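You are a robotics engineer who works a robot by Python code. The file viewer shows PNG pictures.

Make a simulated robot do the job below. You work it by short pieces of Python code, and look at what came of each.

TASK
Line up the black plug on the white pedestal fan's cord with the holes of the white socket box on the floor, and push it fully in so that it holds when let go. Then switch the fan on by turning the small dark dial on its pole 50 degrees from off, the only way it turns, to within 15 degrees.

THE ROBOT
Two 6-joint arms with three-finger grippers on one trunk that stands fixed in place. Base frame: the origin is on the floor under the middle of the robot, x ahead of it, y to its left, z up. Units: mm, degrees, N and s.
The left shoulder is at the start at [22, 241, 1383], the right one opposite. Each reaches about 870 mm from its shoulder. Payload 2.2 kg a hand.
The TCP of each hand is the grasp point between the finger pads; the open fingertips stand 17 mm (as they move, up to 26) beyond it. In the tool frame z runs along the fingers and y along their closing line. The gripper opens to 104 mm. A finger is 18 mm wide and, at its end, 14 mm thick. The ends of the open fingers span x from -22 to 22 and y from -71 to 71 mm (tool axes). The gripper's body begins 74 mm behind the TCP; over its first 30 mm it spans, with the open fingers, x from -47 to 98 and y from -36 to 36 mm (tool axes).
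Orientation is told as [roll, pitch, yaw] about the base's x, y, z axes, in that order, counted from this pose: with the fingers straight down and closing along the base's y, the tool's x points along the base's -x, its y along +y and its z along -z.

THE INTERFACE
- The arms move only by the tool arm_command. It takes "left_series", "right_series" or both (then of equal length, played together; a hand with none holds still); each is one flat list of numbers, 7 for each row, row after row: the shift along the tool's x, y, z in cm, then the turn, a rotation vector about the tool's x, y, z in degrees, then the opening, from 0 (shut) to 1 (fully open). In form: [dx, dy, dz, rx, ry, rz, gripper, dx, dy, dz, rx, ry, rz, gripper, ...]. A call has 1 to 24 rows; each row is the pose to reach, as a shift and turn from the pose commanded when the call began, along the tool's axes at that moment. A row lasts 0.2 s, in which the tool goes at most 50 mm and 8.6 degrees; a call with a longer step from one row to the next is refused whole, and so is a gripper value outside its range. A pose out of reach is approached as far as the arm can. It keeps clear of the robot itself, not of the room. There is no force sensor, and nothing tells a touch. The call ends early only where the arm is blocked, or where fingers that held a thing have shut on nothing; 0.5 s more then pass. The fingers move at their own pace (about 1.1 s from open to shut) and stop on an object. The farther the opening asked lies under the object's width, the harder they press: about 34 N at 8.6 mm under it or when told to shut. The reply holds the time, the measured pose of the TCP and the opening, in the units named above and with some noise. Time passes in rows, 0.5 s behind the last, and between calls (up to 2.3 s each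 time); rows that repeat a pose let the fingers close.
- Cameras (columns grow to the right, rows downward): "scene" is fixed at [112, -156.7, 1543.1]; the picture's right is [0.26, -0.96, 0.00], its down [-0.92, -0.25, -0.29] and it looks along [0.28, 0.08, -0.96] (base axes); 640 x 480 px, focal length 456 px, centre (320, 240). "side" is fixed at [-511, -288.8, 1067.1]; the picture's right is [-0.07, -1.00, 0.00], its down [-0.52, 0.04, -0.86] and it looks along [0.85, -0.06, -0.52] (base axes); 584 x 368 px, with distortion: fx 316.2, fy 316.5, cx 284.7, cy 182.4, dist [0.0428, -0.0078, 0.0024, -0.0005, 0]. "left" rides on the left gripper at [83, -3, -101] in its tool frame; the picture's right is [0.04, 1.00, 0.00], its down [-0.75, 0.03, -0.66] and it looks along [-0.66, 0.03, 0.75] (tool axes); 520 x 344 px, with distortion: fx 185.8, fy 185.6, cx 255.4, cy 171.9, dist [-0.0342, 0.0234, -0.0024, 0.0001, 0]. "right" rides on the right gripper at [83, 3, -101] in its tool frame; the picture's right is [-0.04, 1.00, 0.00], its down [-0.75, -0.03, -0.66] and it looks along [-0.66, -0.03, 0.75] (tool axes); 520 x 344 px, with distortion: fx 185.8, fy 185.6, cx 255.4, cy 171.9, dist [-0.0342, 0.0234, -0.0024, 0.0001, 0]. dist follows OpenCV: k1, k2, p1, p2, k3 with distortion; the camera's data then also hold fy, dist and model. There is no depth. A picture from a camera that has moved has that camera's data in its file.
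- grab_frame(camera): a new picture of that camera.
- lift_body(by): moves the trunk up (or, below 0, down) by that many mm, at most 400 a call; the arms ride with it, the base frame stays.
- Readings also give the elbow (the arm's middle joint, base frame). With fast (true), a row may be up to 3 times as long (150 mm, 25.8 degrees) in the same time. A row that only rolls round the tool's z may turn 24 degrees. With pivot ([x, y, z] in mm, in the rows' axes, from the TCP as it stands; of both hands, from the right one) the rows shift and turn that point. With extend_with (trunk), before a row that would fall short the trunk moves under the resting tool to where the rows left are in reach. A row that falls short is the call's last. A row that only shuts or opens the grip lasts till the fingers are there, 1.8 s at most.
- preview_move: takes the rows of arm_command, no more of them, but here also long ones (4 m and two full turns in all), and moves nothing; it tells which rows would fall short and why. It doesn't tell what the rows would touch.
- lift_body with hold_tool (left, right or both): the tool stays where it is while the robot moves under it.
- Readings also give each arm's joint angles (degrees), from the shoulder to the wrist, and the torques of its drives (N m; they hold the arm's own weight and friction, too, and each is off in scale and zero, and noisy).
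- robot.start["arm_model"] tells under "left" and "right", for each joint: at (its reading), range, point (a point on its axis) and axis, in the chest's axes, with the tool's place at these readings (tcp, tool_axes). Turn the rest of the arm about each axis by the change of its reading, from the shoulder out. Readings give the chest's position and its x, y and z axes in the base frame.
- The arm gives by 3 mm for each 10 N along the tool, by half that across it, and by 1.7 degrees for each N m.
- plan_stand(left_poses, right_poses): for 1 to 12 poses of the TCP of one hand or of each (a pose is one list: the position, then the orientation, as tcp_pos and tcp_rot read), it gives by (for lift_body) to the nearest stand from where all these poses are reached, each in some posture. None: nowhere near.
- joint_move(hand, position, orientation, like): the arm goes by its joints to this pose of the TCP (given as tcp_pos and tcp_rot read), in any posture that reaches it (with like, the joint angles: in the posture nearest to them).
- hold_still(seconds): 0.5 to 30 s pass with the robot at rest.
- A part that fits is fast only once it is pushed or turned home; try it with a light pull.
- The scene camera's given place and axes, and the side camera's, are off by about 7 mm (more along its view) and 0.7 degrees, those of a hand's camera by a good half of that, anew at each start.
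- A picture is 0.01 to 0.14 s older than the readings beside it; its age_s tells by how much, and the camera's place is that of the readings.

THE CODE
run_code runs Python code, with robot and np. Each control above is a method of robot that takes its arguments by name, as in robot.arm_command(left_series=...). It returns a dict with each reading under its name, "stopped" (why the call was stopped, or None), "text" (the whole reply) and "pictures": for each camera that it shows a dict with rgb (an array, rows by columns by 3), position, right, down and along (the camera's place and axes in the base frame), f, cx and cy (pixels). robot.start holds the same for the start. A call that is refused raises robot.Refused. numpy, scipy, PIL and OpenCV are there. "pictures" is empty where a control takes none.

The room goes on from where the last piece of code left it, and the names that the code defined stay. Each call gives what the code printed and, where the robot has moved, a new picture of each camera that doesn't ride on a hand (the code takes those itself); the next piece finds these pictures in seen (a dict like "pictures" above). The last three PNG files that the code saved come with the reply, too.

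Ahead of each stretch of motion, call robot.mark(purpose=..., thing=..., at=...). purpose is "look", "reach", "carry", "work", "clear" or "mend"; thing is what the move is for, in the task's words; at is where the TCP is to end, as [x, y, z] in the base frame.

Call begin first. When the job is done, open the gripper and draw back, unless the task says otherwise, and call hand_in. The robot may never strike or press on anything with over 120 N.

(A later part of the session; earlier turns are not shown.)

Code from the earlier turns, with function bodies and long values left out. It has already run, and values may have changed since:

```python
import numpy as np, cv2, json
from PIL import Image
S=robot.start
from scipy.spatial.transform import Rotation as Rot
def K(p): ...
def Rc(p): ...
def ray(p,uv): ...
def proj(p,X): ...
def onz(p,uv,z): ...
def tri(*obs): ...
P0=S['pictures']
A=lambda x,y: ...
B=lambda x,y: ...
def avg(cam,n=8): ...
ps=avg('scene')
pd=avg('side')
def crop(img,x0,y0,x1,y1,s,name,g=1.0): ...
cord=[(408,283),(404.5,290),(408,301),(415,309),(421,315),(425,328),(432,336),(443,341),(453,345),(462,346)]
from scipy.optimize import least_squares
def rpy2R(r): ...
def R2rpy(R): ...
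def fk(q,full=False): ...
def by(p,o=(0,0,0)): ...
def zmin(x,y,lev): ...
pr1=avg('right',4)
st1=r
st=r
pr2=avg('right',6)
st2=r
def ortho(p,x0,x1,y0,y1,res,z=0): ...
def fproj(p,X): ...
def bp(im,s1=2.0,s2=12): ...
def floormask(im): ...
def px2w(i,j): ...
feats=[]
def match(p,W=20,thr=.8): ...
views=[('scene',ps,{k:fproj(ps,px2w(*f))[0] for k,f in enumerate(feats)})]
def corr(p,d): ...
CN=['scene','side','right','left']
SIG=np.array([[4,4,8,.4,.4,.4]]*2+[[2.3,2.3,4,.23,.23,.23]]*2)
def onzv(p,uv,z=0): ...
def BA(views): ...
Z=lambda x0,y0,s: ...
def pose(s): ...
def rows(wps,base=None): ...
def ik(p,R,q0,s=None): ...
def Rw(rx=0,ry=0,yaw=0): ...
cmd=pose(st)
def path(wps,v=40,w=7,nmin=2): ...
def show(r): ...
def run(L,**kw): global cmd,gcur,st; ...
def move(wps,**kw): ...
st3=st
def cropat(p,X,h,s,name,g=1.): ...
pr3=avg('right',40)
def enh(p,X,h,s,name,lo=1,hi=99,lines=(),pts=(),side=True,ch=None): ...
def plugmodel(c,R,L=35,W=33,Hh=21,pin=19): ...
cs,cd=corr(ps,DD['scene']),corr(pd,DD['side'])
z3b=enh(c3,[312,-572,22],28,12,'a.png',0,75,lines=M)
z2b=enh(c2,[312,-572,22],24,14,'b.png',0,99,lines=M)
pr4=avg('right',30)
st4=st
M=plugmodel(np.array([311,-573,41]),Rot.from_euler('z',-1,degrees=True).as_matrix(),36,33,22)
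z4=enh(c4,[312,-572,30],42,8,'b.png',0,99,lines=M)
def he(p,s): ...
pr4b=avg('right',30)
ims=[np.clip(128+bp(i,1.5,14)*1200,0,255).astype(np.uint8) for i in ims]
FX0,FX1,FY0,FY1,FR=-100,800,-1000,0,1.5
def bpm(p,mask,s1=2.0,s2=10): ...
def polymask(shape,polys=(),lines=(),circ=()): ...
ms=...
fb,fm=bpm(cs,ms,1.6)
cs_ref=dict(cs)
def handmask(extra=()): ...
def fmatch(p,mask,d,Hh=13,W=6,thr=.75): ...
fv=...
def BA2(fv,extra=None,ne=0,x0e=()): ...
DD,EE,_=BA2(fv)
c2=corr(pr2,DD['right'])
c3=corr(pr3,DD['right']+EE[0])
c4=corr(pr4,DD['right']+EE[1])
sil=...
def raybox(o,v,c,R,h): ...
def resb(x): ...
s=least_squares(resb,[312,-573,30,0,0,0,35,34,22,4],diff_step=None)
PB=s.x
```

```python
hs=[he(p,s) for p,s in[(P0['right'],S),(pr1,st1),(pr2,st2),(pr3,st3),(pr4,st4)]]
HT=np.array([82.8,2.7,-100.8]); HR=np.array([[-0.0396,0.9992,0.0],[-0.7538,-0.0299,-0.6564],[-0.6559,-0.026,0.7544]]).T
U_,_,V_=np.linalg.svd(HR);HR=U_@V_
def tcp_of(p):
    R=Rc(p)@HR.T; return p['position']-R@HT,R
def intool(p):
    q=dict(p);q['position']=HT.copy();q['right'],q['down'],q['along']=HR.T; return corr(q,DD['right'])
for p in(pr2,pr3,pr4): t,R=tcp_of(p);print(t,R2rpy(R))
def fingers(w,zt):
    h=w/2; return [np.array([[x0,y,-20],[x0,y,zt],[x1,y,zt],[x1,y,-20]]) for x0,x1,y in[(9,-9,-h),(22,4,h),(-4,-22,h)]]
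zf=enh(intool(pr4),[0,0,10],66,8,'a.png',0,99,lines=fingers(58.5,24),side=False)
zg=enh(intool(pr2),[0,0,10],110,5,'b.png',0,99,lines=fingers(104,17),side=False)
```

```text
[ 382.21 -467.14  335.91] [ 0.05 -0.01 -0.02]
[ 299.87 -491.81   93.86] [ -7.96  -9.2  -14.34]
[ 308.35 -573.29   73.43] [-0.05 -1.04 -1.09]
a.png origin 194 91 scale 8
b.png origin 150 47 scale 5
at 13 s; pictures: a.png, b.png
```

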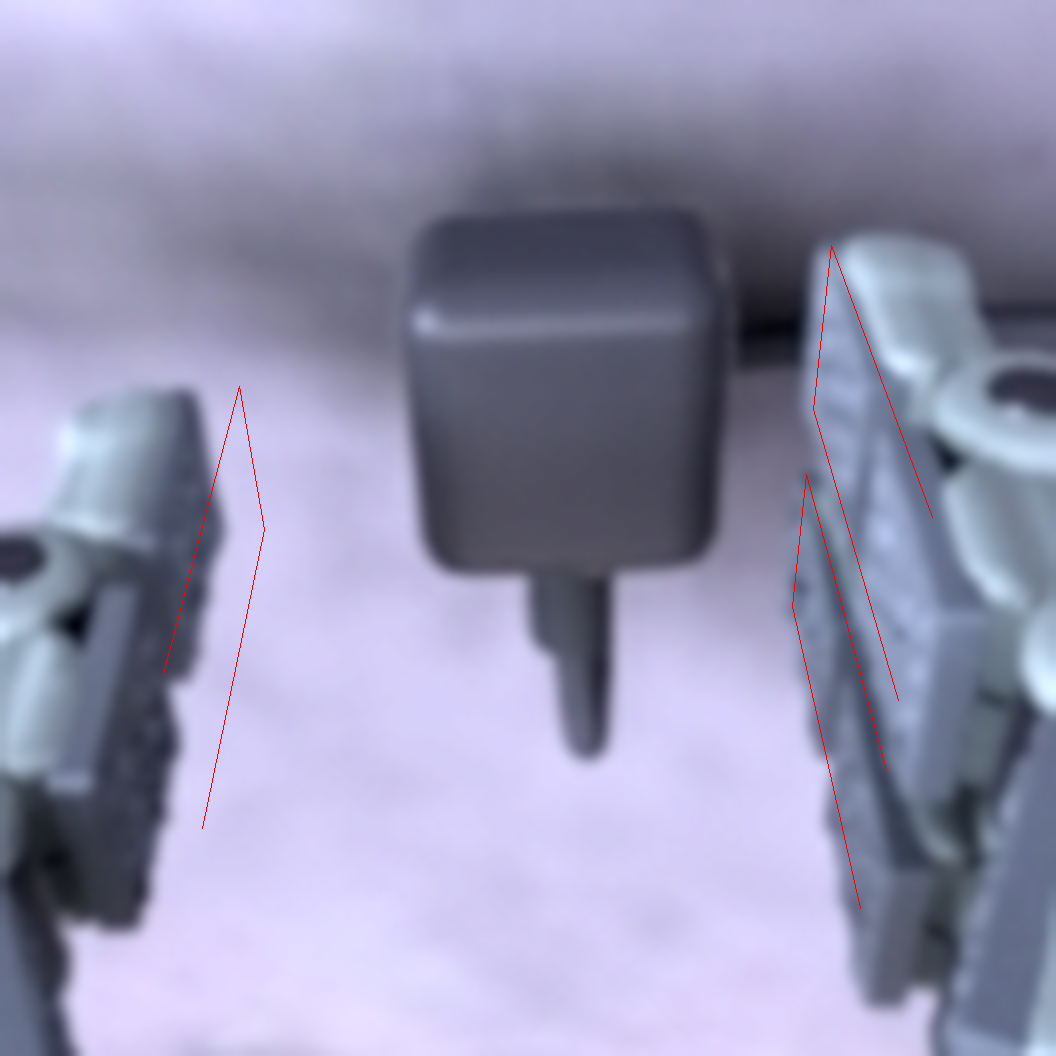

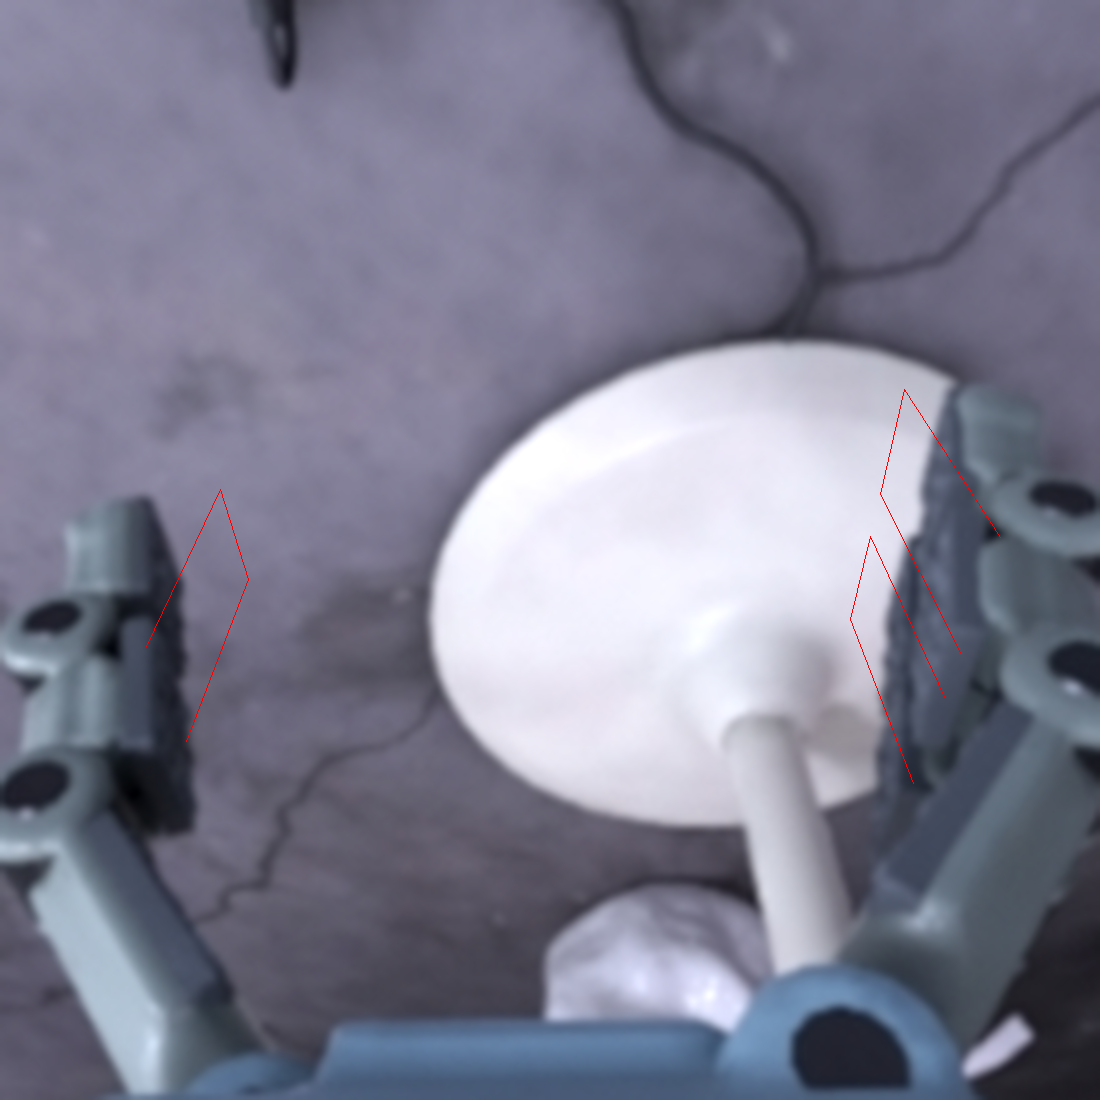

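```python
fing=lambda D,E,x:np.array([(D[2][0]-.6)/.6]*4)
DD,EE,_=BA2(fv,fing)
c2=corr(pr2,DD['right']);c3=corr(pr3,DD['right']+EE[0]);c4=corr(pr4,DD['right']+EE[1])
sil=[(c,U) for c,(_,U) in zip((c4,c3,c2),sil)]
s=least_squares(resb,PB); PB=s.x; print(PB)
tgt=np.array([PB[0]+1.2,PB[1]-EE[1][0]+.6+(.6-DD['right'][0]),PB[2]+20.3]); print(tgt)
assert abs(tgt[0]-313.8)<2 and abs(tgt[1]+566.3)<2 and abs(tgt[2]-51.4)<2
Rg=Rw(0,0,-1.4)
move([(tgt,Rg,.48)],v=14)
pr5=avg('right',20); t,R=tcp_of(pr5); print(t,R2rpy(R))
c5=corr(pr5,DD['right']); Rp=Rot.from_rotvec(np.radians(PB[3:6])).as_matrix()
z5=enh(c5,[312,-568,35],56,9,'a.png',0,99,lines=plugmodel(PB[:3]+Rp[:,2]*PB[8]/2,Rp,*PB[6:9]),side=False)
```

```text
[[-5.56 -4.23 16.51 -0.49 -0.38  0.35]
 [-1.17 -5.01  2.24 -0.25  0.09 -0.11]
 [ 0.46  2.54 -6.75  0.21 -0.47 -0.07]
 [ 5.57 -2.18 -0.02  0.46  0.26 -0.26]
 [-0.1  -0.14 -0.12 -0.05  0.01 -0.07]
 [-0.09 -0.92 -0.    0.03 -0.02  0.08]] 0.2680734183950584 sd right [0.3  0.99 1.03 0.02 0.09 0.1 ]
[] []
[ 313.51 -567.16   31.11   -0.27    1.28   -1.38   39.12   34.52   21.86
    4.86]
[ 314.71 -566.33   51.41]
{'time': 14.1, 'stopped': None, 'right_tcp_pos': [312.1, -564.9, 50.5], 'right_tcp_rot': [-0.1, 0.2, -1.4], 'right_grip_width': 48.9, 'right_joint angles': [26.7, 31.3, 0.0, 34.7, 47.9, -44.3, -36.2], 'right_joint torques': [5.55, 12.97, -0.36, 2.43, 0.04, -0.01, 0.01], 'chest position': [123.7, -0.4, 807.9]}
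["right joints allow a turn about the tool's z of: [210.0, -130.0]"]
[ 312.57 -563.9    50.71] [-0.09  0.14 -1.28]
a.png origin 196 96 scale 9
at 14 s; pictures: scene, side, a.png
```

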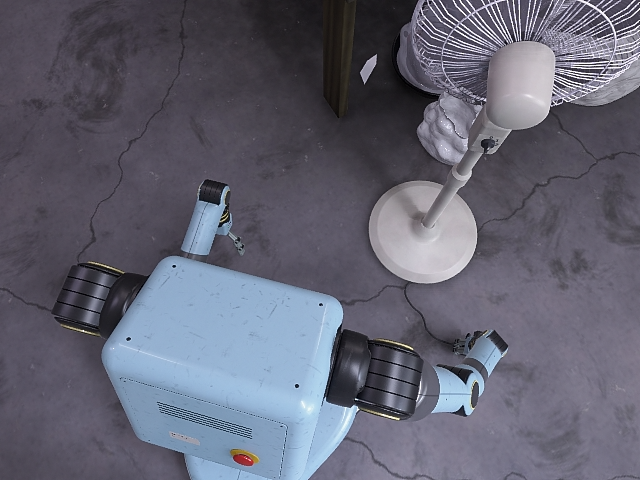

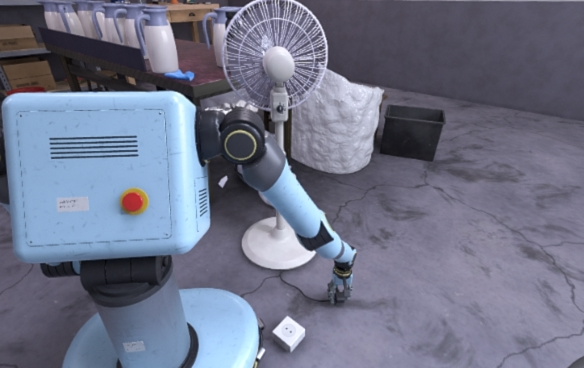

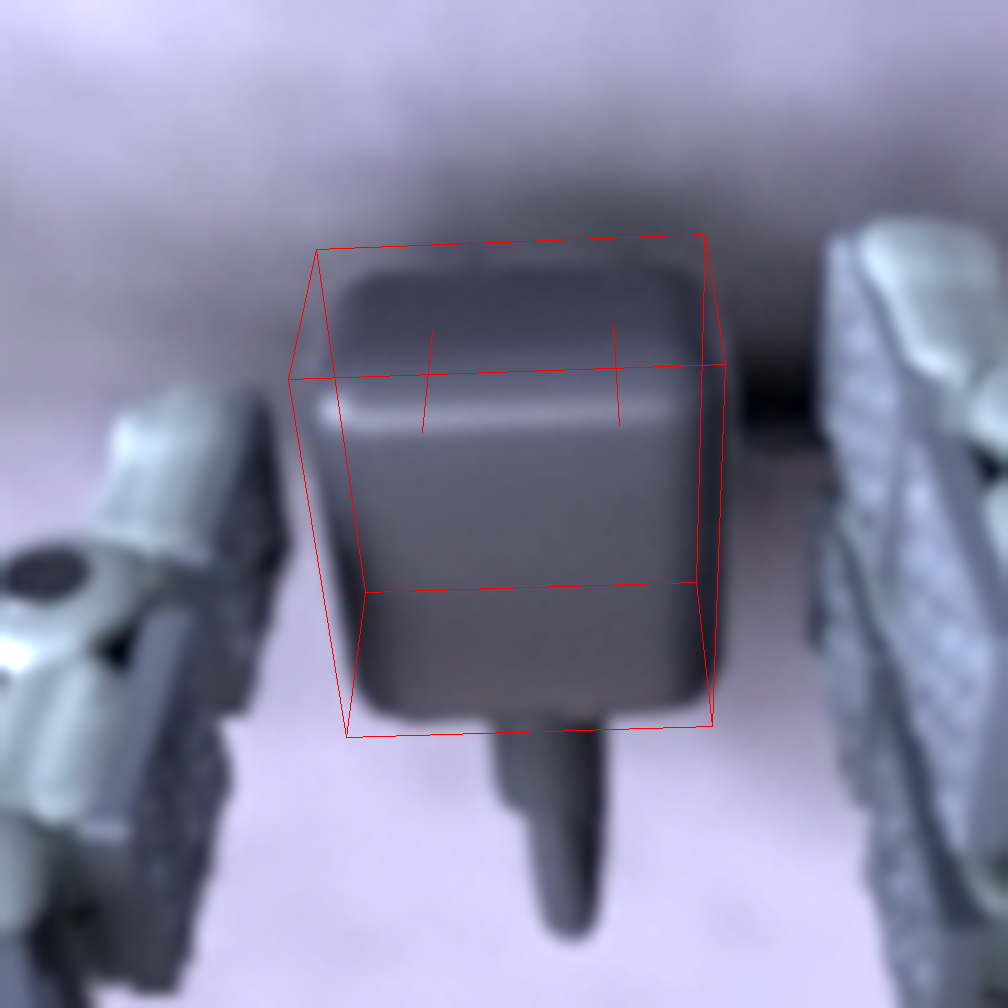

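```python
tg2=tgt+[.7,-2,-1.6]
run([(tg2,Rg,.44),(tg2,Rg,0.0)])
pr6=avg('right',30); t,R=tcp_of(pr6); print(t,R2rpy(R))
c6=corr(pr6,DD['right'])
z6=enh(c6,[312,-568,35],56,9,'a.png',0,99,lines=plugmodel(PB[:3]+Rp[:,2]*PB[8]/2,Rp,*PB[6:9]),side=False)
```

```text
{'time': 15.2, 'stopped': None, 'right_tcp_pos': [313.3, -566.3, 48.8], 'right_tcp_rot': [0.0, 0.3, -1.3], 'right_grip_width': 36.3, 'right_joint angles': [28.2, 31.2, 0.0, 32.1, 48.4, -43.7, -38.0], 'right_joint torques': [4.97, 13.86, -0.34, 2.9, 0.05, 0.06, -0.04], 'chest position': [123.7, -0.5, 807.9]}
["right joints allow a turn about the tool's z of: [210.0, -130.0]"]
[ 312.93 -567.6    48.51] [-0.04  0.27 -1.34]
a.png origin 201 97 scale 9
at 15 s; pictures: scene, side, a.png
```

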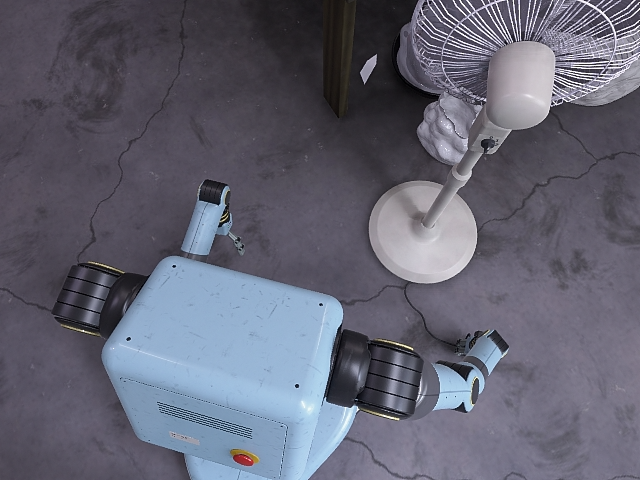

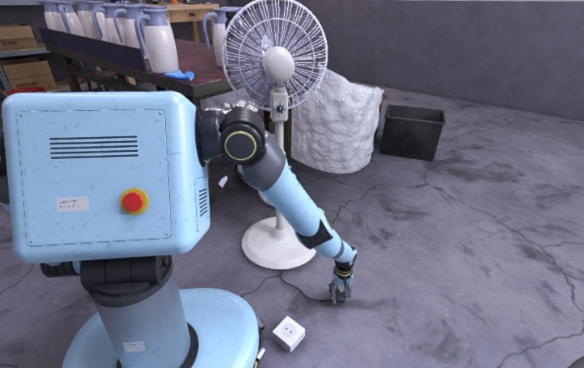

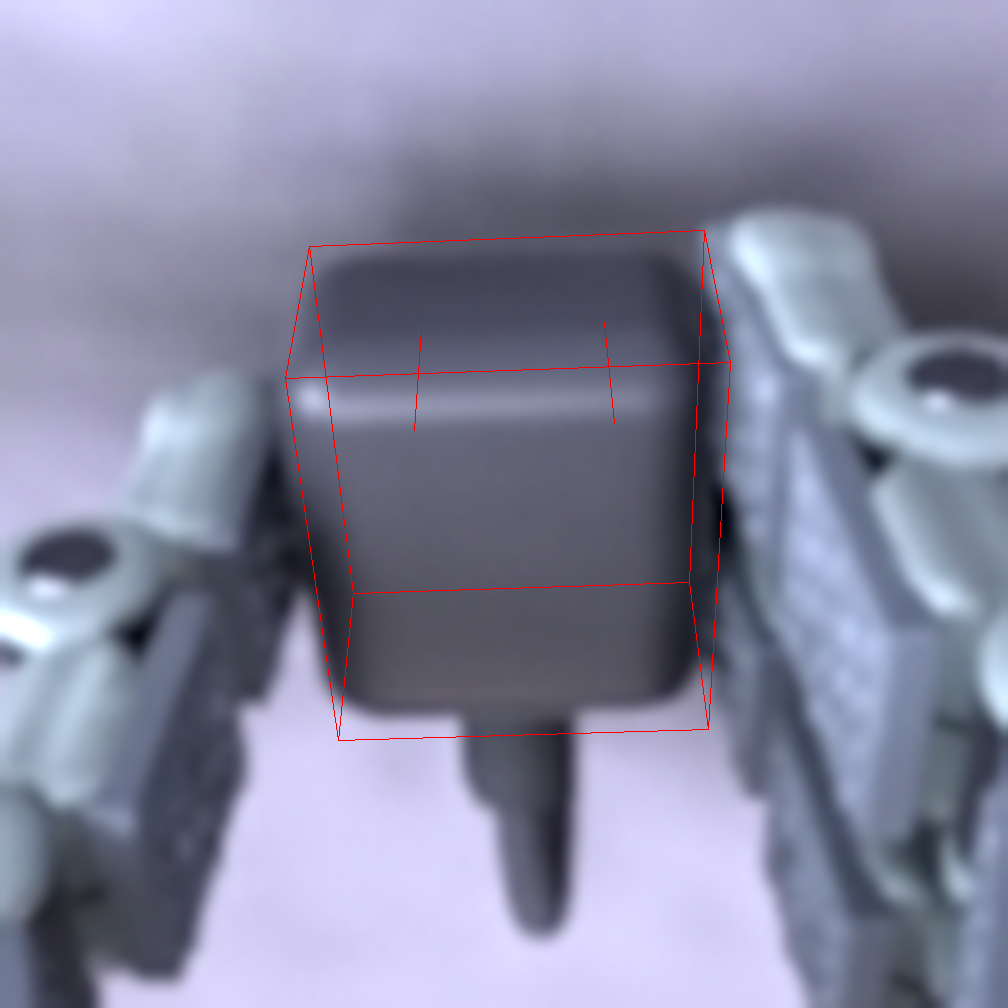

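```python
cs,cd=corr(ps,DD['scene']),corr(pd,DD['side'])
Q=np.array([tri((cs,A(*a)),(cd,B(*b)))[0] for a,b in [((258,383),(260,405)),((105,481),(139,535)),((207,648),(285,648)),((361,547),(402,516)),((220,495),(252,509)),((242,532),(287,535))]]); print(Q)
SC=Q[:4].mean(0); e=(Q[3]-Q[0])+(Q[2]-Q[1]); e2=(Q[0]-Q[1])+(Q[3]-Q[2]); yaw=(np.degrees(np.arctan2(e[1],e[0]))+np.degrees(np.arctan2(e2[1],e2[0]))-90)/2; print(SC,yaw)
fw=np.array([np.cos(np.radians(yaw)),np.sin(np.radians(yaw)),0]); Rs=Rw(0,0,yaw)
W1=np.r_[SC[:2],106]+36*fw
print(robot.preview_move(right_series=rows([(W1,Rs,0),(np.r_[SC[:2],100],Rs,0),(np.r_[SC[:2],50],Rs,0)],cmd))['text'])
robot.mark(purpose='carry',thing='black plug',at=[float(SC[0]),float(SC[1]),95])
move([(tg2+[-4,6,38],Rw(0,0,-3),0),([272,-495,112],Rw(0,0,-20),0),(W1,Rs,0)],v=28,w=6)
pr7=avg('right',30); t,R=tcp_of(pr7); print(t,R2rpy(R))
Image.fromarray(pr7['rgb']).resize((1040,688),Image.BICUBIC).save('a.png')
```

```text
[[ 241.61 -354.57   39.02]
 [ 181.97 -296.91   38.84]
 [ 124.28 -356.08   42.73]
 [ 184.01 -413.8    36.57]
 [ 189.32 -347.53   40.75]
 [ 176.46 -361.27   39.78]]
[ 182.97 -355.34   39.29] -134.12972619039735
every row is in reach
Traceback (most recent call last):
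  File "code22", line 9, in <module>
    move([(tg2+[-4,6,38],Rw(0,0,-3),0),([272,-495,112],Rw(0,0,-20),0),(W1,Rs,0)],v=28,w=6)
    ~~~~^^^^^^^^^^^^^^^^^^^^^^^^^^^^^^^^^^^^^^^^^^^^^^^^^^^^^^^^^^^^^^^^^^^^^^^^^^^^^^^^^^
  File "code14", line 23, in move
    def move(wps,**kw): return run(path(wps,**kw))
                               ~~~^^^^^^^^^^^^^^^^
  File "code14", line 18, in run
    r=robot.arm_command(right_series=rows(L,cmd),**kw); st=r; gcur=L[-1][2]
Refused: series must be a list of 7 to 168 entries
at 15 s; pictures: scene, side
```

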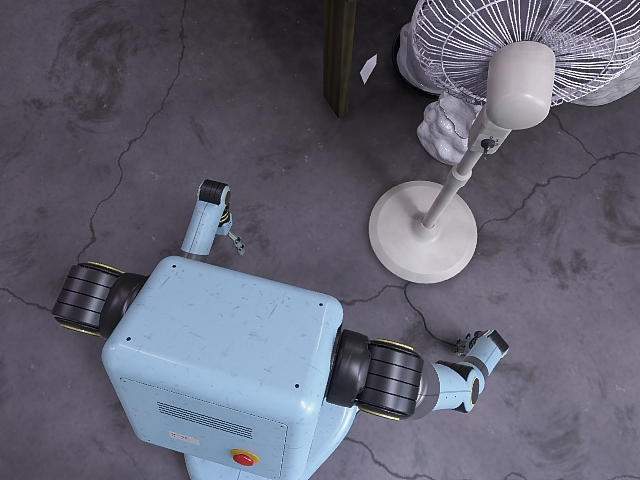

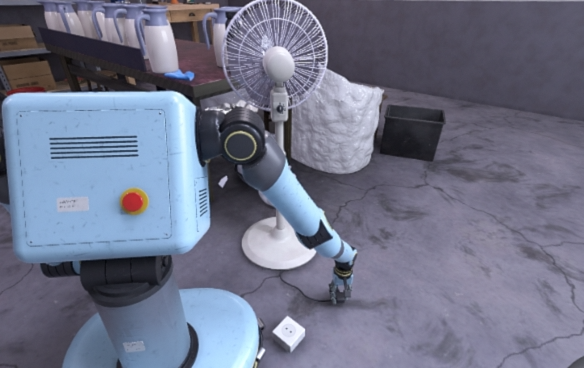

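```python
yaw=-44.1
fw=np.array([np.cos(np.radians(yaw)),np.sin(np.radians(yaw)),0]); Rs=Rw(0,0,yaw)
W1=np.r_[SC[:2],106]+36*fw
pv=robot.preview_move(right_series=rows([(W1,Rs,0),(np.r_[SC[:2],100],Rs,0),(np.r_[SC[:2],50],Rs,0)],cmd))['text']; print(pv)
assert pv.startswith('every')
robot.mark(purpose='carry',thing='black plug',at=[float(SC[0]),float(SC[1]),95])
move([(tg2+[-4,6,38],Rw(0,0,-3),0),([272,-495,112],Rw(0,0,-20),0),(W1,Rs,0)],v=28,w=6)
pr7=avg('right',30); t,R=tcp_of(pr7); print(t,R2rpy(R),cmd[0])
Image.fromarray(pr7['rgb']).resize((1040,688),Image.BICUBIC).save('a.png')
```

```text
every row is in reach
{'time': 17.6, 'stopped': None, 'right_tcp_pos': [207.3, -380.6, 107.2], 'right_tcp_rot': [-0.3, 0.0, -44.3], 'right_grip_width': 36.3, 'right_joint angles': [-9.9, 22.5, 0.0, 91.9, 21.7, -53.8, 45.3], 'right_joint torques': [-1.92, 6.67, -0.42, 5.74, 0.16, -0.04, 0.0], 'chest position': [123.7, -0.4, 807.9]}
["right joints allow a turn about the tool's z of: [120.0, -210.0]"]
[ 207.12 -381.04  107.97] [ -0.26   0.03 -44.38] [ 208.82 -380.4   106.  ]
at 18 s; pictures: scene, side, a.png
```

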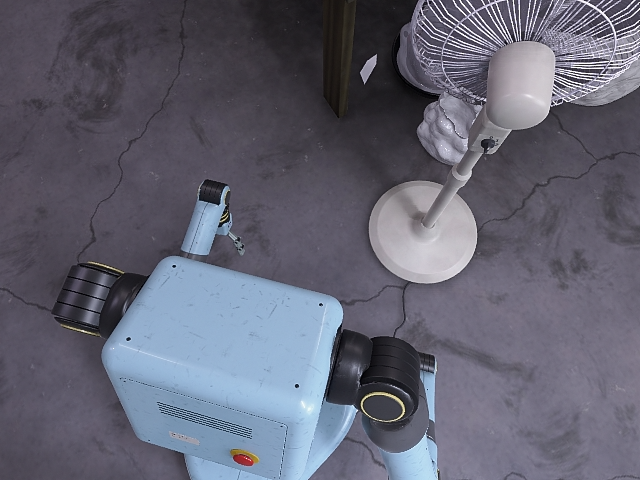

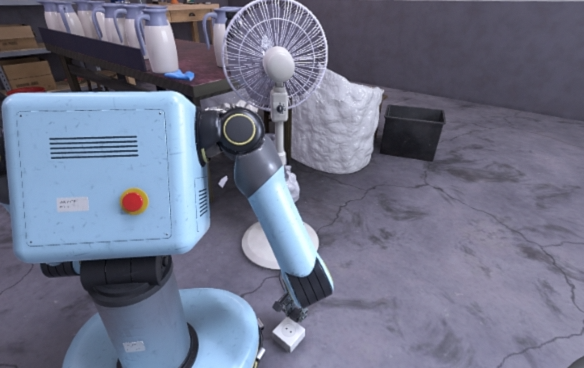

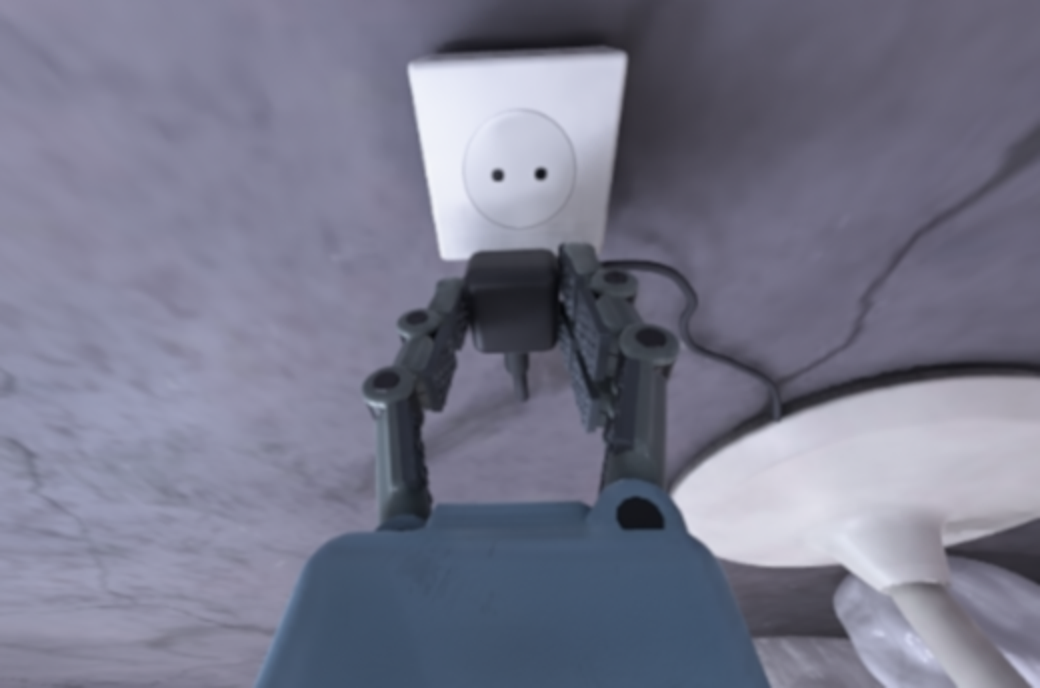

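```python
def blob(p,u,h=6):
    g=p['rgb'].astype(float).mean(2)
    for _ in range(3):
        x,y=int(round(u[0])),int(round(u[1])); c=g[y-h:y+h+1,x-h:x+h+1]; w=np.clip(np.percentile(c,60)-10-c,0,None); I,J=np.indices(c.shape)
        u=np.array([x-h+(w*J).sum()/w.sum(),y-h+(w*I).sum()/w.sum()])
    return u
m7=fmatch(pr7,handmask([[(195,5),(335,5),(320,125),(250,210),(212,140)],[(225,120),(290,120),(290,205),(225,205)],[(300,122),(355,122),(360,170),(400,185),(400,215),(335,180)],[(325,245),(380,200),(470,175),(520,175),(520,344),(325,344)]]),DD['right']); print(len(m7))
fv=fv[:2]+[(pr7,m7)]
DD,EE,_=BA2(fv,fing)
cs,cd=corr(ps,DD['scene']),corr(pd,DD['side']); c7=corr(pr7,DD['right']+EE[2])
h7=[blob(pr7,u) for u in[(248.5,87),(270,86.5)]]; print(h7)
for z in(38,40,42,44):
    Hh=onzv(c7,h7,z); d=Hh[1]-Hh[0]; print(z,Hh.mean(0),np.linalg.norm(d),np.degrees(np.arctan2(d[1],d[0]))-90)
print(tri((cs,A(220,495)),(cd,B(252,509)),(c7,h7[1])),tri((cs,A(242,532)),(cd,B(287,535)),(c7,h7[0])))
z7=enh(c7,SC,64,8,'a.png',0,100)
z7p=enh(intool(pr7),[0,0,17],36,14,'b.png',0,75)
sd7=avg('side',20); enh(corr(sd7,DD['side']),[200,-370,50],32,14,'c.png',0,90)
```

```text
233
[[-4.63 -6.01 17.58 -0.51 -0.38  0.35]
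 [-0.86 -5.71  4.08 -0.26  0.08 -0.11]
 [ 0.39  3.2  -5.56  0.2  -0.47 -0.08]
 [ 5.01 -1.98  1.28  0.45  0.26 -0.26]
 [ 0.09  0.01 -0.14 -0.05  0.03 -0.06]
 [-0.14 -0.56 -0.13  0.04 -0.02  0.08]
 [-0.1  -0.48  0.32  0.01  0.01 -0.02]] 0.2921253980875349 sd right [0.29 0.56 0.6  0.02 0.08 0.09]
[] []
[array([248.57,  87.23]), array([269.98,  86.52])]
38 [ 185.38 -355.97   38.  ] 19.322774198308174 -44.86213223824892
40 [ 184.97 -355.56   40.  ] 19.103861462034274 -44.86213223824893
42 [ 184.57 -355.15   42.  ] 18.884948725760378 -44.86213223824895
44 [ 184.16 -354.74   44.  ] 18.66603598948646 -44.8621322382489
(array([ 191.05, -348.11,   40.79]), [0.3, 0.8, 0.7]) (array([ 178.  , -361.81,   40.01]), [0.5, 0.1, 0.5])
a.png origin 194 21 scale 8
b.png origin 221 114 scale 14
c.png origin 260 292 scale 14
at 18 s; pictures: a.png, b.png, c.png
```

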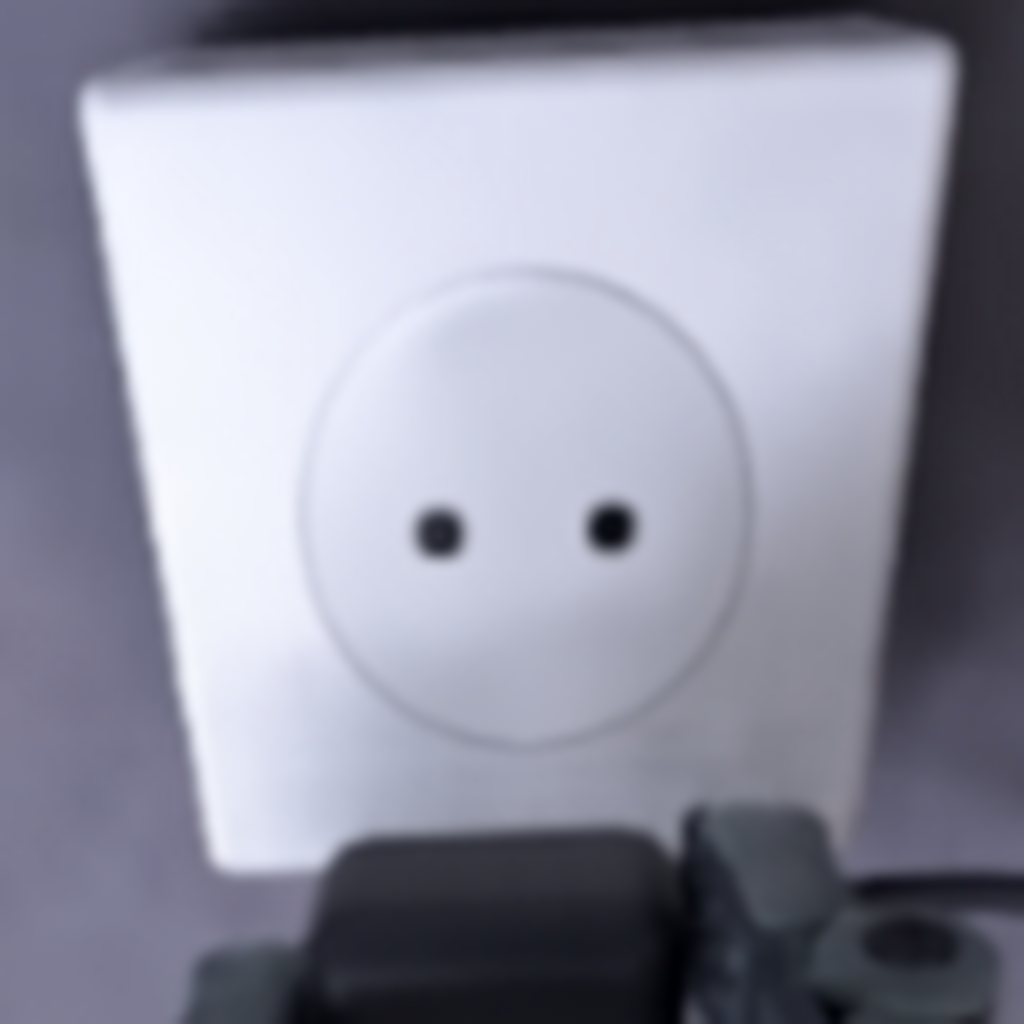

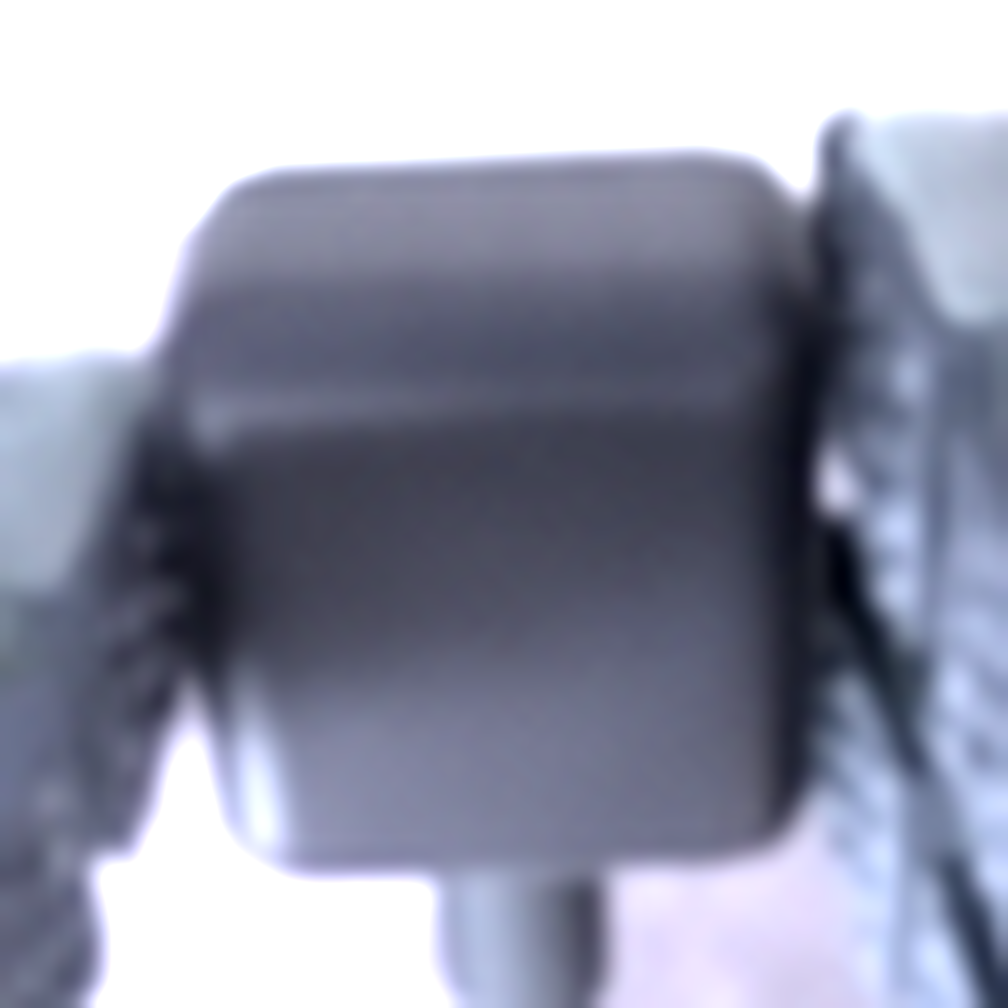

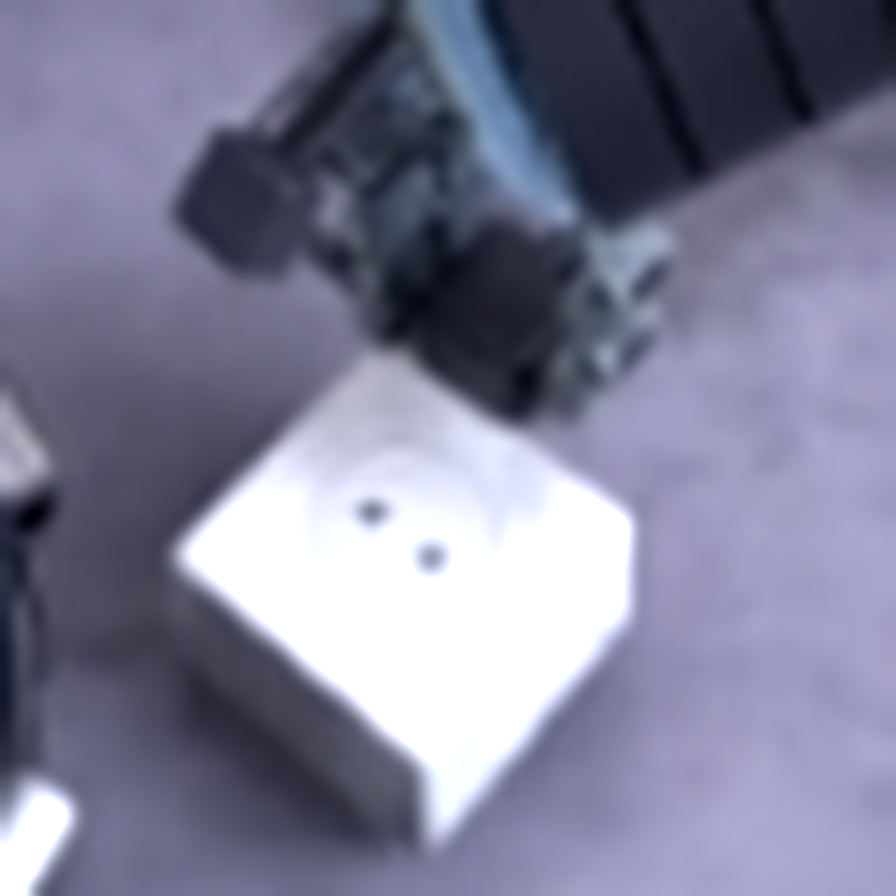

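```python
from scipy.ndimage import map_coordinates, gaussian_filter1d
def edge(p,u,n,rng=2.2,along=1.5):
    g=p['rgb'].astype(float).mean(2); n=np.array(n,float); n/=np.linalg.norm(n); t=np.array([-n[1],n[0]]); s=np.arange(-rng-1,rng+1.01,.05)
    pr=np.mean([map_coordinates(g,[(u[1]+s*n[1]+a*t[1]),(u[0]+s*n[0]+a*t[0])],order=3) for a in np.linspace(-along,along,5)],0)
    d=np.abs(gaussian_filter1d(pr,8,order=1)); d[np.abs(s)>rng]=0; return np.array(u)+s[np.argmax(d)]*n
c2=corr(pr2,DD['right']);c3=corr(pr3,DD['right']+EE[0]);c4=corr(pr4,DD['right']+EE[1]);c5=corr(pr5,DD['right'])
V,Hn=(0,1),(1,0)
E4=[edge(pr4,z4(*t),n) for t,n in[((176,320),Hn),((181,400),Hn),((186,470),Hn),((245,534),V),((275,533),V),((410,527),V),((440,524),V),((487,460),Hn),((491,400),Hn),((494,360),Hn),((250,175),V),((330,171),V),((410,168),V)]]
E3=[edge(pr3,z3b(*t),n) for t,n in[((140,195),(.2,1)),((220,180),(.2,1)),((300,166),(.2,1)),((60,258),(1,.5)),((40,298),(1,.5)),((70,412),(1,-.7)),((110,470),(1,-.7)),((150,520),(1,-.7)),((410,200),(1,-.6)),((530,410),(1,-.4))]]
E5=[edge(pr5,z5(*t),n) for t,n in[((420,270),V),((520,266),V),((620,262),V),((430,722),V),((465,721),V),((635,714),V),((665,712),V),((731,640),Hn),((735,560),Hn),((738,490),Hn),((335,600),Hn),((343,660),Hn),((326,540),Hn)]]
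E7=[edge(pr7,z7p(*t),n) for t,n in[((320,166),V),((420,162),V),((520,158),V),((620,153),V),((690,150),V),((180,270),(1,.4)),((225,195),(1,1)),((775,170),(-1,1)),((330,875),V),((390,873),V),((650,865),V),((710,862),V),((212,750),Hn),((220,800),Hn),((790,835),(1,1)),((250,855),(-1,1))]]
sil=[(c4,E4),(c3,E3),(c5,E5),(c2,sil[-1][1])]; ct=intool(pr7); t6,R6=tcp_of(pr6)
def resj(x):
    r1=resb(x[:10]); c=x[10:13]; R=Rot.from_rotvec(np.radians(x[13:16])).as_matrix(); r=x[9];h=x[6:9]/2-r
    r2=[(raybox(*ray(ct,u),c,R,h)-r)/.25 for u in E7]
    return np.r_[r1,r2,((t6+R6@c)[2]-x[2])/.4,x[13]/1.,(x[14]-x[4])/1.,x[15]/2,x[4]/1.5]
s=least_squares(resj,np.r_[PB,0,0,17.5,0,0,0]); print(s.x,'\n',np.sqrt(np.diag(np.linalg.inv(s.jac.T@s.jac))),'\n',s.fun); PJ=s.x
print('pin foot',onz(c3,z3b(465,205),2), 'plug at grasp',t6+R6@PJ[10:13])
def linefit(p,a,b,n,z):
    U=[edge(p,np.array(a)+(np.array(b)-np.array(a))*k,n) for k in np.linspace(0,1,14)]; W=onzv(p,U,z)[:,:2]; m=W.mean(0); d=np.linalg.svd(W-m)[2][0]
    return m,np.degrees(np.arctan(d[1]/d[0])),U
H0=np.array([184.8,-355.4]); lf=np.array([-fw[1],fw[0],0])
for a,b,n in[((88,150),(203,820),Hn),((950,130),(868,760),Hn),((200,95),(850,58),V)]:
    m,an,_=linefit(c7,z7(*a),z7(*b),n,39.5); print(an,(m-H0)@fw[:2],(m-H0)@lf[:2])
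```

```text
[ 314.71 -567.07   31.79   -0.11    0.23   -0.28   38.92   34.87   23.07
    5.55   -0.75   -0.72   16.7     0.6    -0.07    0.16] 
 [0.23 0.11 0.32 0.47 1.1  0.55 0.47 0.24 0.64 0.39 0.33 0.14 0.47 0.86
 1.4  0.66] 
 [ 0.6   1.02  1.24 -0.57 -0.22  0.12 -0.28 -1.11 -1.06 -0.53  0.1   0.59
 -0.22  0.7   0.44 -0.86  0.28  0.42 -0.02  0.06  0.27 -0.17 -0.17  0.08
  0.07 -0.16  0.32 -0.07  0.57 -0.25  1.32  1.73  1.43 -1.14 -0.9  -0.99
 -0.75 -0.84 -1.03 -0.18  0.1   0.31  0.97  0.97 -1.74 -1.8  -2.14 -0.22
  0.05  1.55  0.23 -0.07  0.24  0.32  0.23 -0.53 -0.89 -0.04  0.19  0.34
 -0.52 -0.43  0.13  0.43 -0.    0.65  0.04  0.6  -0.3   0.08  0.16]
pin foot [ 315.52 -558.51    2.  ] plug at grasp [ 313.58 -568.35   31.81]
-44.80966736283917 -4.5762176297211985 -41.76361498425885
-45.04892904755131 -5.1201964156776665 41.49319524004161
45.29905025274313 -41.38695412860854 1.2846733962407022
at 18 s; pictures: none, as the robot has not moved
```

```python
yaw=-44.85; fw=np.array([np.cos(np.radians(yaw)),np.sin(np.radians(yaw)),0]); lf=np.array([-fw[1],fw[0],0])
HC=np.array([184.85,-355.45,40.6]); PIN=np.array([-.8,-.85,48.5]); Rs=Rw(0,0,yaw+.2)
Tdes=HC+[0,0,5]-Rs@PIN; print(Tdes)
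robot.mark(purpose='carry',thing='black plug',at=[float(v) for v in Tdes])
move([(Tdes+[0,0,0],Rs,0)],v=14)
def look():
    p=avg('right',24); t,R=tcp_of(p); d=t+R@PIN-HC; print('tcp',t,R2rpy(R),'cmd',cmd[0],'pins rel (fw,left,up)',np.array([d@fw,d@lf,d[2]])); return p
pr8=look()
def sockmodel():
    sq=[HC+a*41.5*fw+b*41.5*lf-[0,0,1] for a,b in[(1,1),(1,-1),(-1,-1),(-1,1),(1,1)]]
    ci=lambda c,r:[c+r*(np.cos(a)*fw+np.sin(a)*lf) for a in np.linspace(0,2*np.pi,50)]
    return [sq,ci(HC,25),ci(HC+9.5*lf,2.6),ci(HC-9.5*lf,2.6)]
z8=enh(corr(pr8,DD['right']),HC,62,8,'a.png',0,100,lines=sockmodel(),side=False)
Image.fromarray(pr8['rgb']).resize((1040,688),Image.BICUBIC).save('b.png')
sd8=avg('side',20); enh(corr(sd8,DD['side']),[200,-370,50],32,14,'c.png',0,98)
```

```text
[ 184.88 -354.28   94.1 ]
{'time': 18.8, 'stopped': None, 'right_tcp_pos': [184.0, -354.5, 94.6], 'right_tcp_rot': [-0.2, 0.0, -44.8], 'right_grip_width': 36.3, 'right_joint angles': [-11.4, 17.8, 0.0, 90.9, 17.3, -51.4, 45.3], 'right_joint torques': [-4.14, 5.0, -0.62, 5.69, 0.16, 0.08, -0.02], 'chest position': [123.7, -0.4, 807.9]}
["right joints allow a turn about the tool's z of: [120.0, -210.0]"]
tcp [ 183.59 -355.57   93.05] [ -0.25  -0.02 -44.87] cmd [ 184.88 -354.28   94.1 ] pins rel (fw,left,up) [ 0.01 -2.04  3.95]
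a.png origin 196 68 scale 8
c.png origin 260 292 scale 14
at 19 s; pictures: scene, side, a.png, b.png, c.png
```

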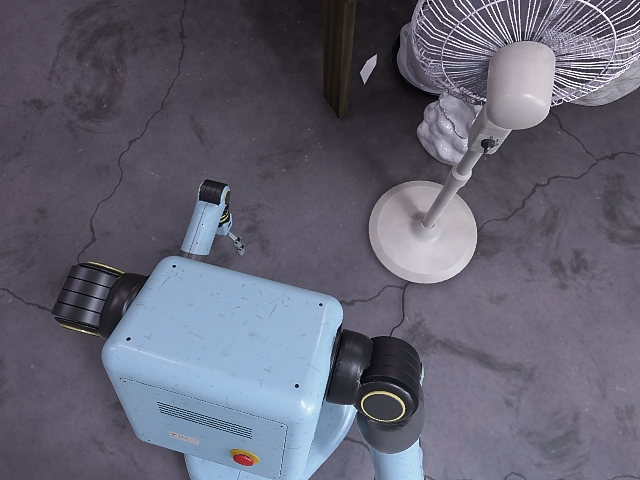

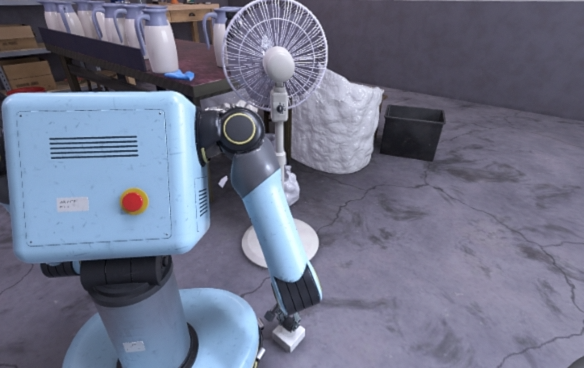

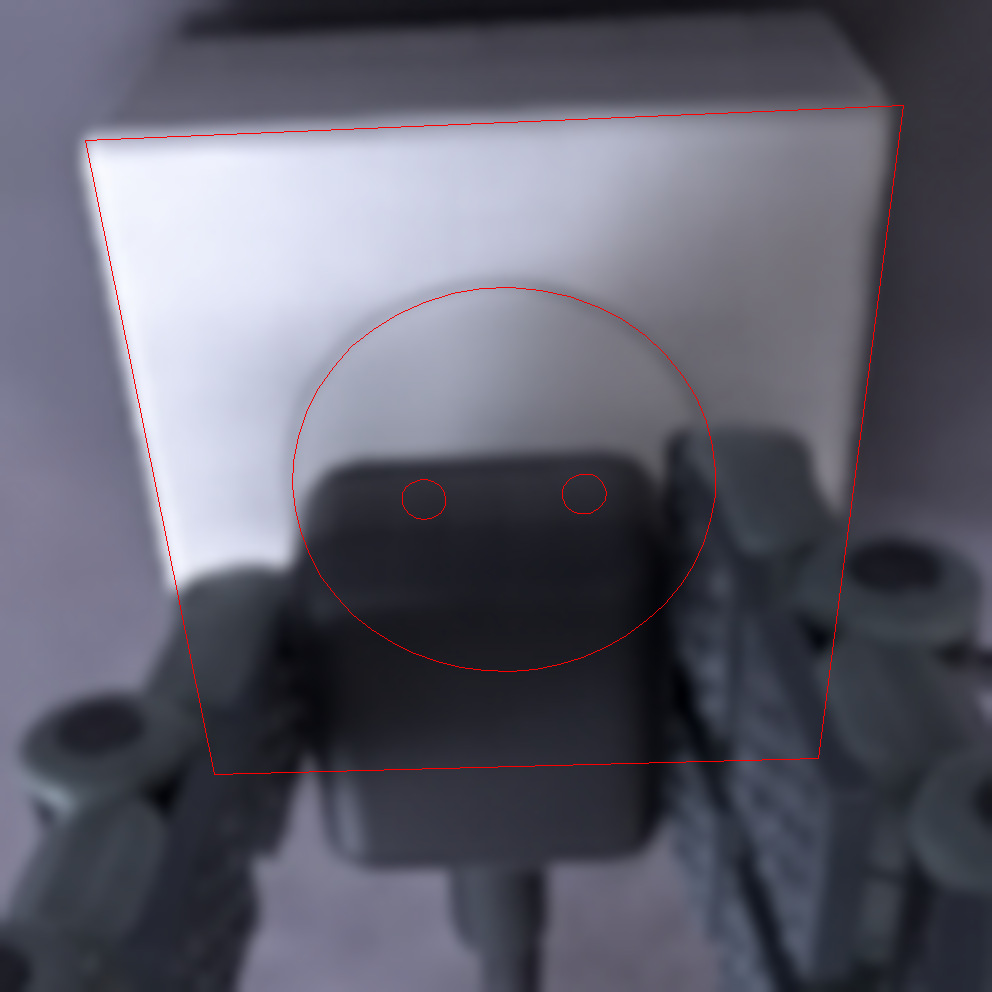

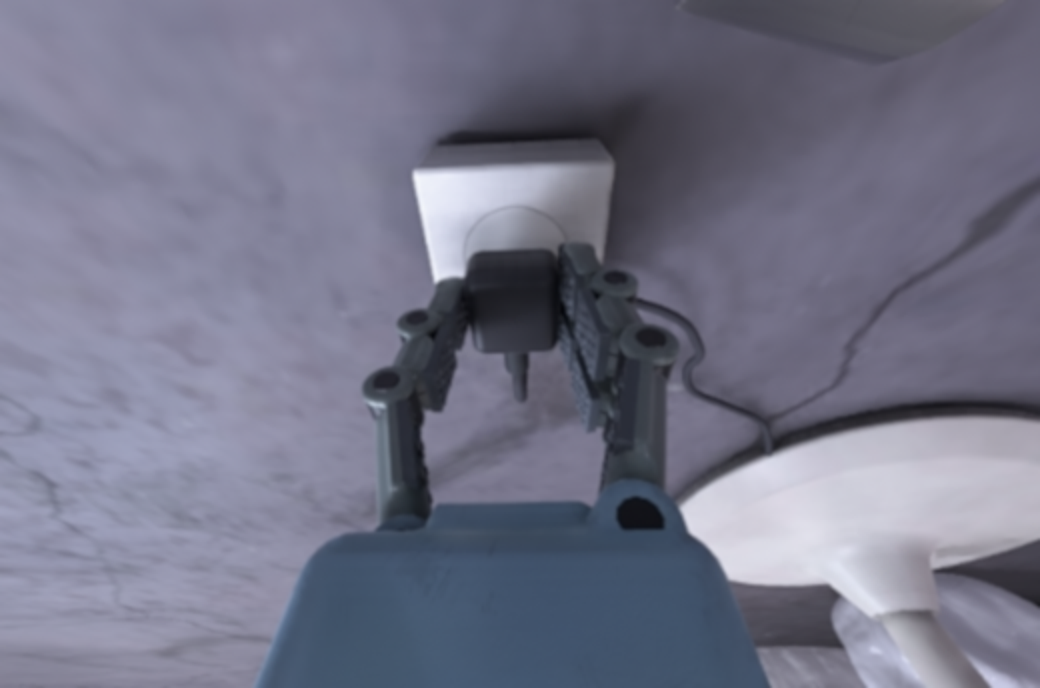

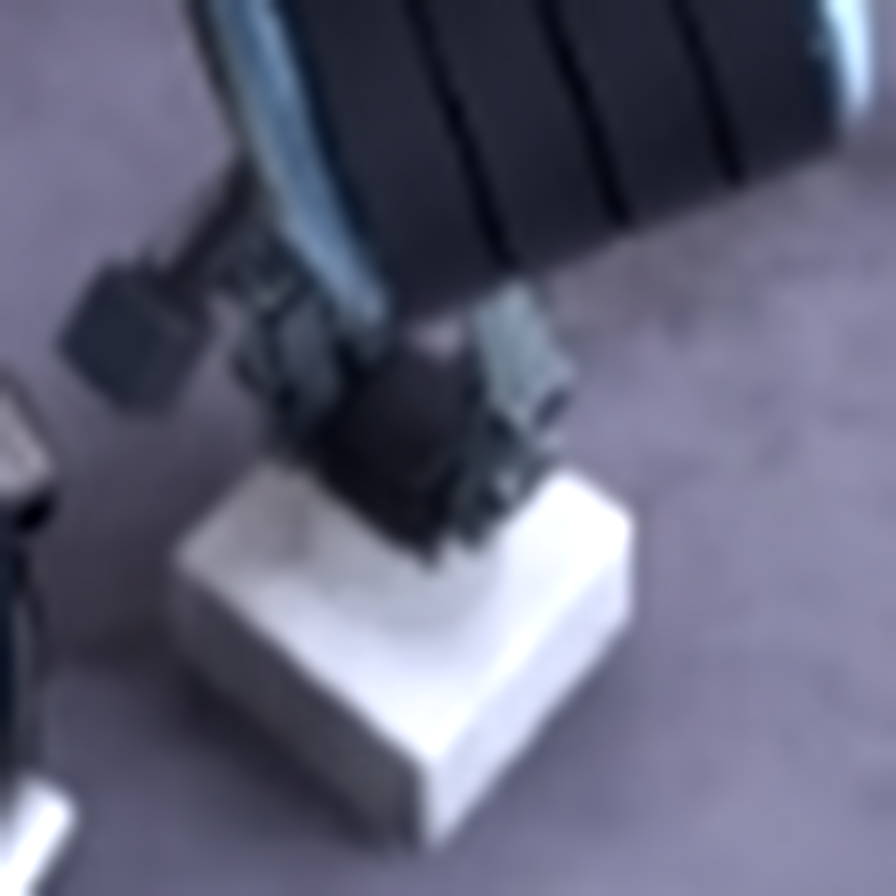

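```python
def ringpts(c,C,angs,R0=25,rng=2.5):
    g=np.log(c['rgb'].astype(float).mean(2)+5); out=[]; rr=np.arange(R0-rng-3,R0+rng+3,.05)
    for a in np.radians(angs):
        d=np.cos(a)*fw+np.sin(a)*lf; pr=0
        for da in(-.04,0,.04):
            dd=np.cos(a+da)*fw+np.sin(a+da)*lf; uv=fproj(c,C+rr[:,None]*dd); pr=pr+map_coordinates(g,[uv[:,1],uv[:,0]],order=3)
        k=np.gradient(np.gradient(gaussian_filter1d(pr,12))); k[np.abs(rr-R0)>rng]=-9; out.append(C+rr[np.argmax(k)]*d)
    return np.array(out)
def circ(P,r=None):
    s=least_squares(lambda x:np.linalg.norm(P[:,:2]-x[:2],axis=1)-(r or x[2]),[HC[0],HC[1],25],loss='soft_l1',f_scale=.15); d=np.r_[s.x[:2]-HC[:2],0]
    return np.array([d@fw,d@lf,r or s.x[2],np.std(s.fun)])
def sides(c,fr=(-32,15)):
    out=[]
    for sg in(-1,1):
        a,b=[fproj(c,HC+k*fw+sg*41.5*lf-[0,0,1])[0] for k in fr]; m,an,_=linefit(c,a,b,Hn,39.5); out.append([(m-HC[:2])@lf[:2],an])
    a,b=[fproj(c,HC-41.5*fw+k*lf-[0,0,1])[0] for k in(-32,25)]; m,an,_=linefit(c,a,b,V,39.5); out.append([(m-HC[:2])@fw[:2],an-90])
    return np.array(out).ravel()
c8=corr(pr8,DD['right'])
print('7 full',circ(ringpts(c7,HC,np.arange(0,360,6)))); f7=circ(ringpts(c7,HC,np.arange(0,360,6))); RR=f7[2]
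AN=np.arange(125,268,4)
print('7 part',circ(ringpts(c7,HC,AN),RR),sides(c7))
print('8 part',circ(ringpts(c8,HC,AN),RR),circ(ringpts(c8,HC,AN)),sides(c8))
print('holes 7',[( (h-HC)@fw,(h-HC)@lf) for h in onzv(c7,h7,HC[2])])
N7=[V]*5+[(1,.4),(1,1),(-1,1)]+[V]*4+[Hn,Hn,(1,1),(-1,1)]
def slip(p): return np.array([(edge(p,u,n,3)-u)@np.array(n)/np.linalg.norm(n) for u,n in zip(E7,N7)])
print(slip(pr8))
```

```text
7 full [ 0.07 -0.04 24.82  0.16]
7 part [-0.01 -0.17 24.82  0.16] [-41.83 -44.87  41.44 -45.07 -41.48 -44.65]
8 part [-0.57 -0.69 24.82  0.11] [-0.68 -0.71 24.72  0.11] [-42.22 -44.99  40.69 -42.98 -42.18 -44.95]
holes 7 [(np.float64(-0.00994848790987562), np.float64(-9.507788474297765)), (np.float64(-0.0059171992437994335), np.float64(9.530398740046683))]
[-0.   -0.05 -0.    0.05  0.05 -0.15 -0.   -0.   -0.    0.05 -0.    0.
 -2.95 -0.1   0.05  0.1 ]
at 19 s; pictures: none, as the robot has not moved
```

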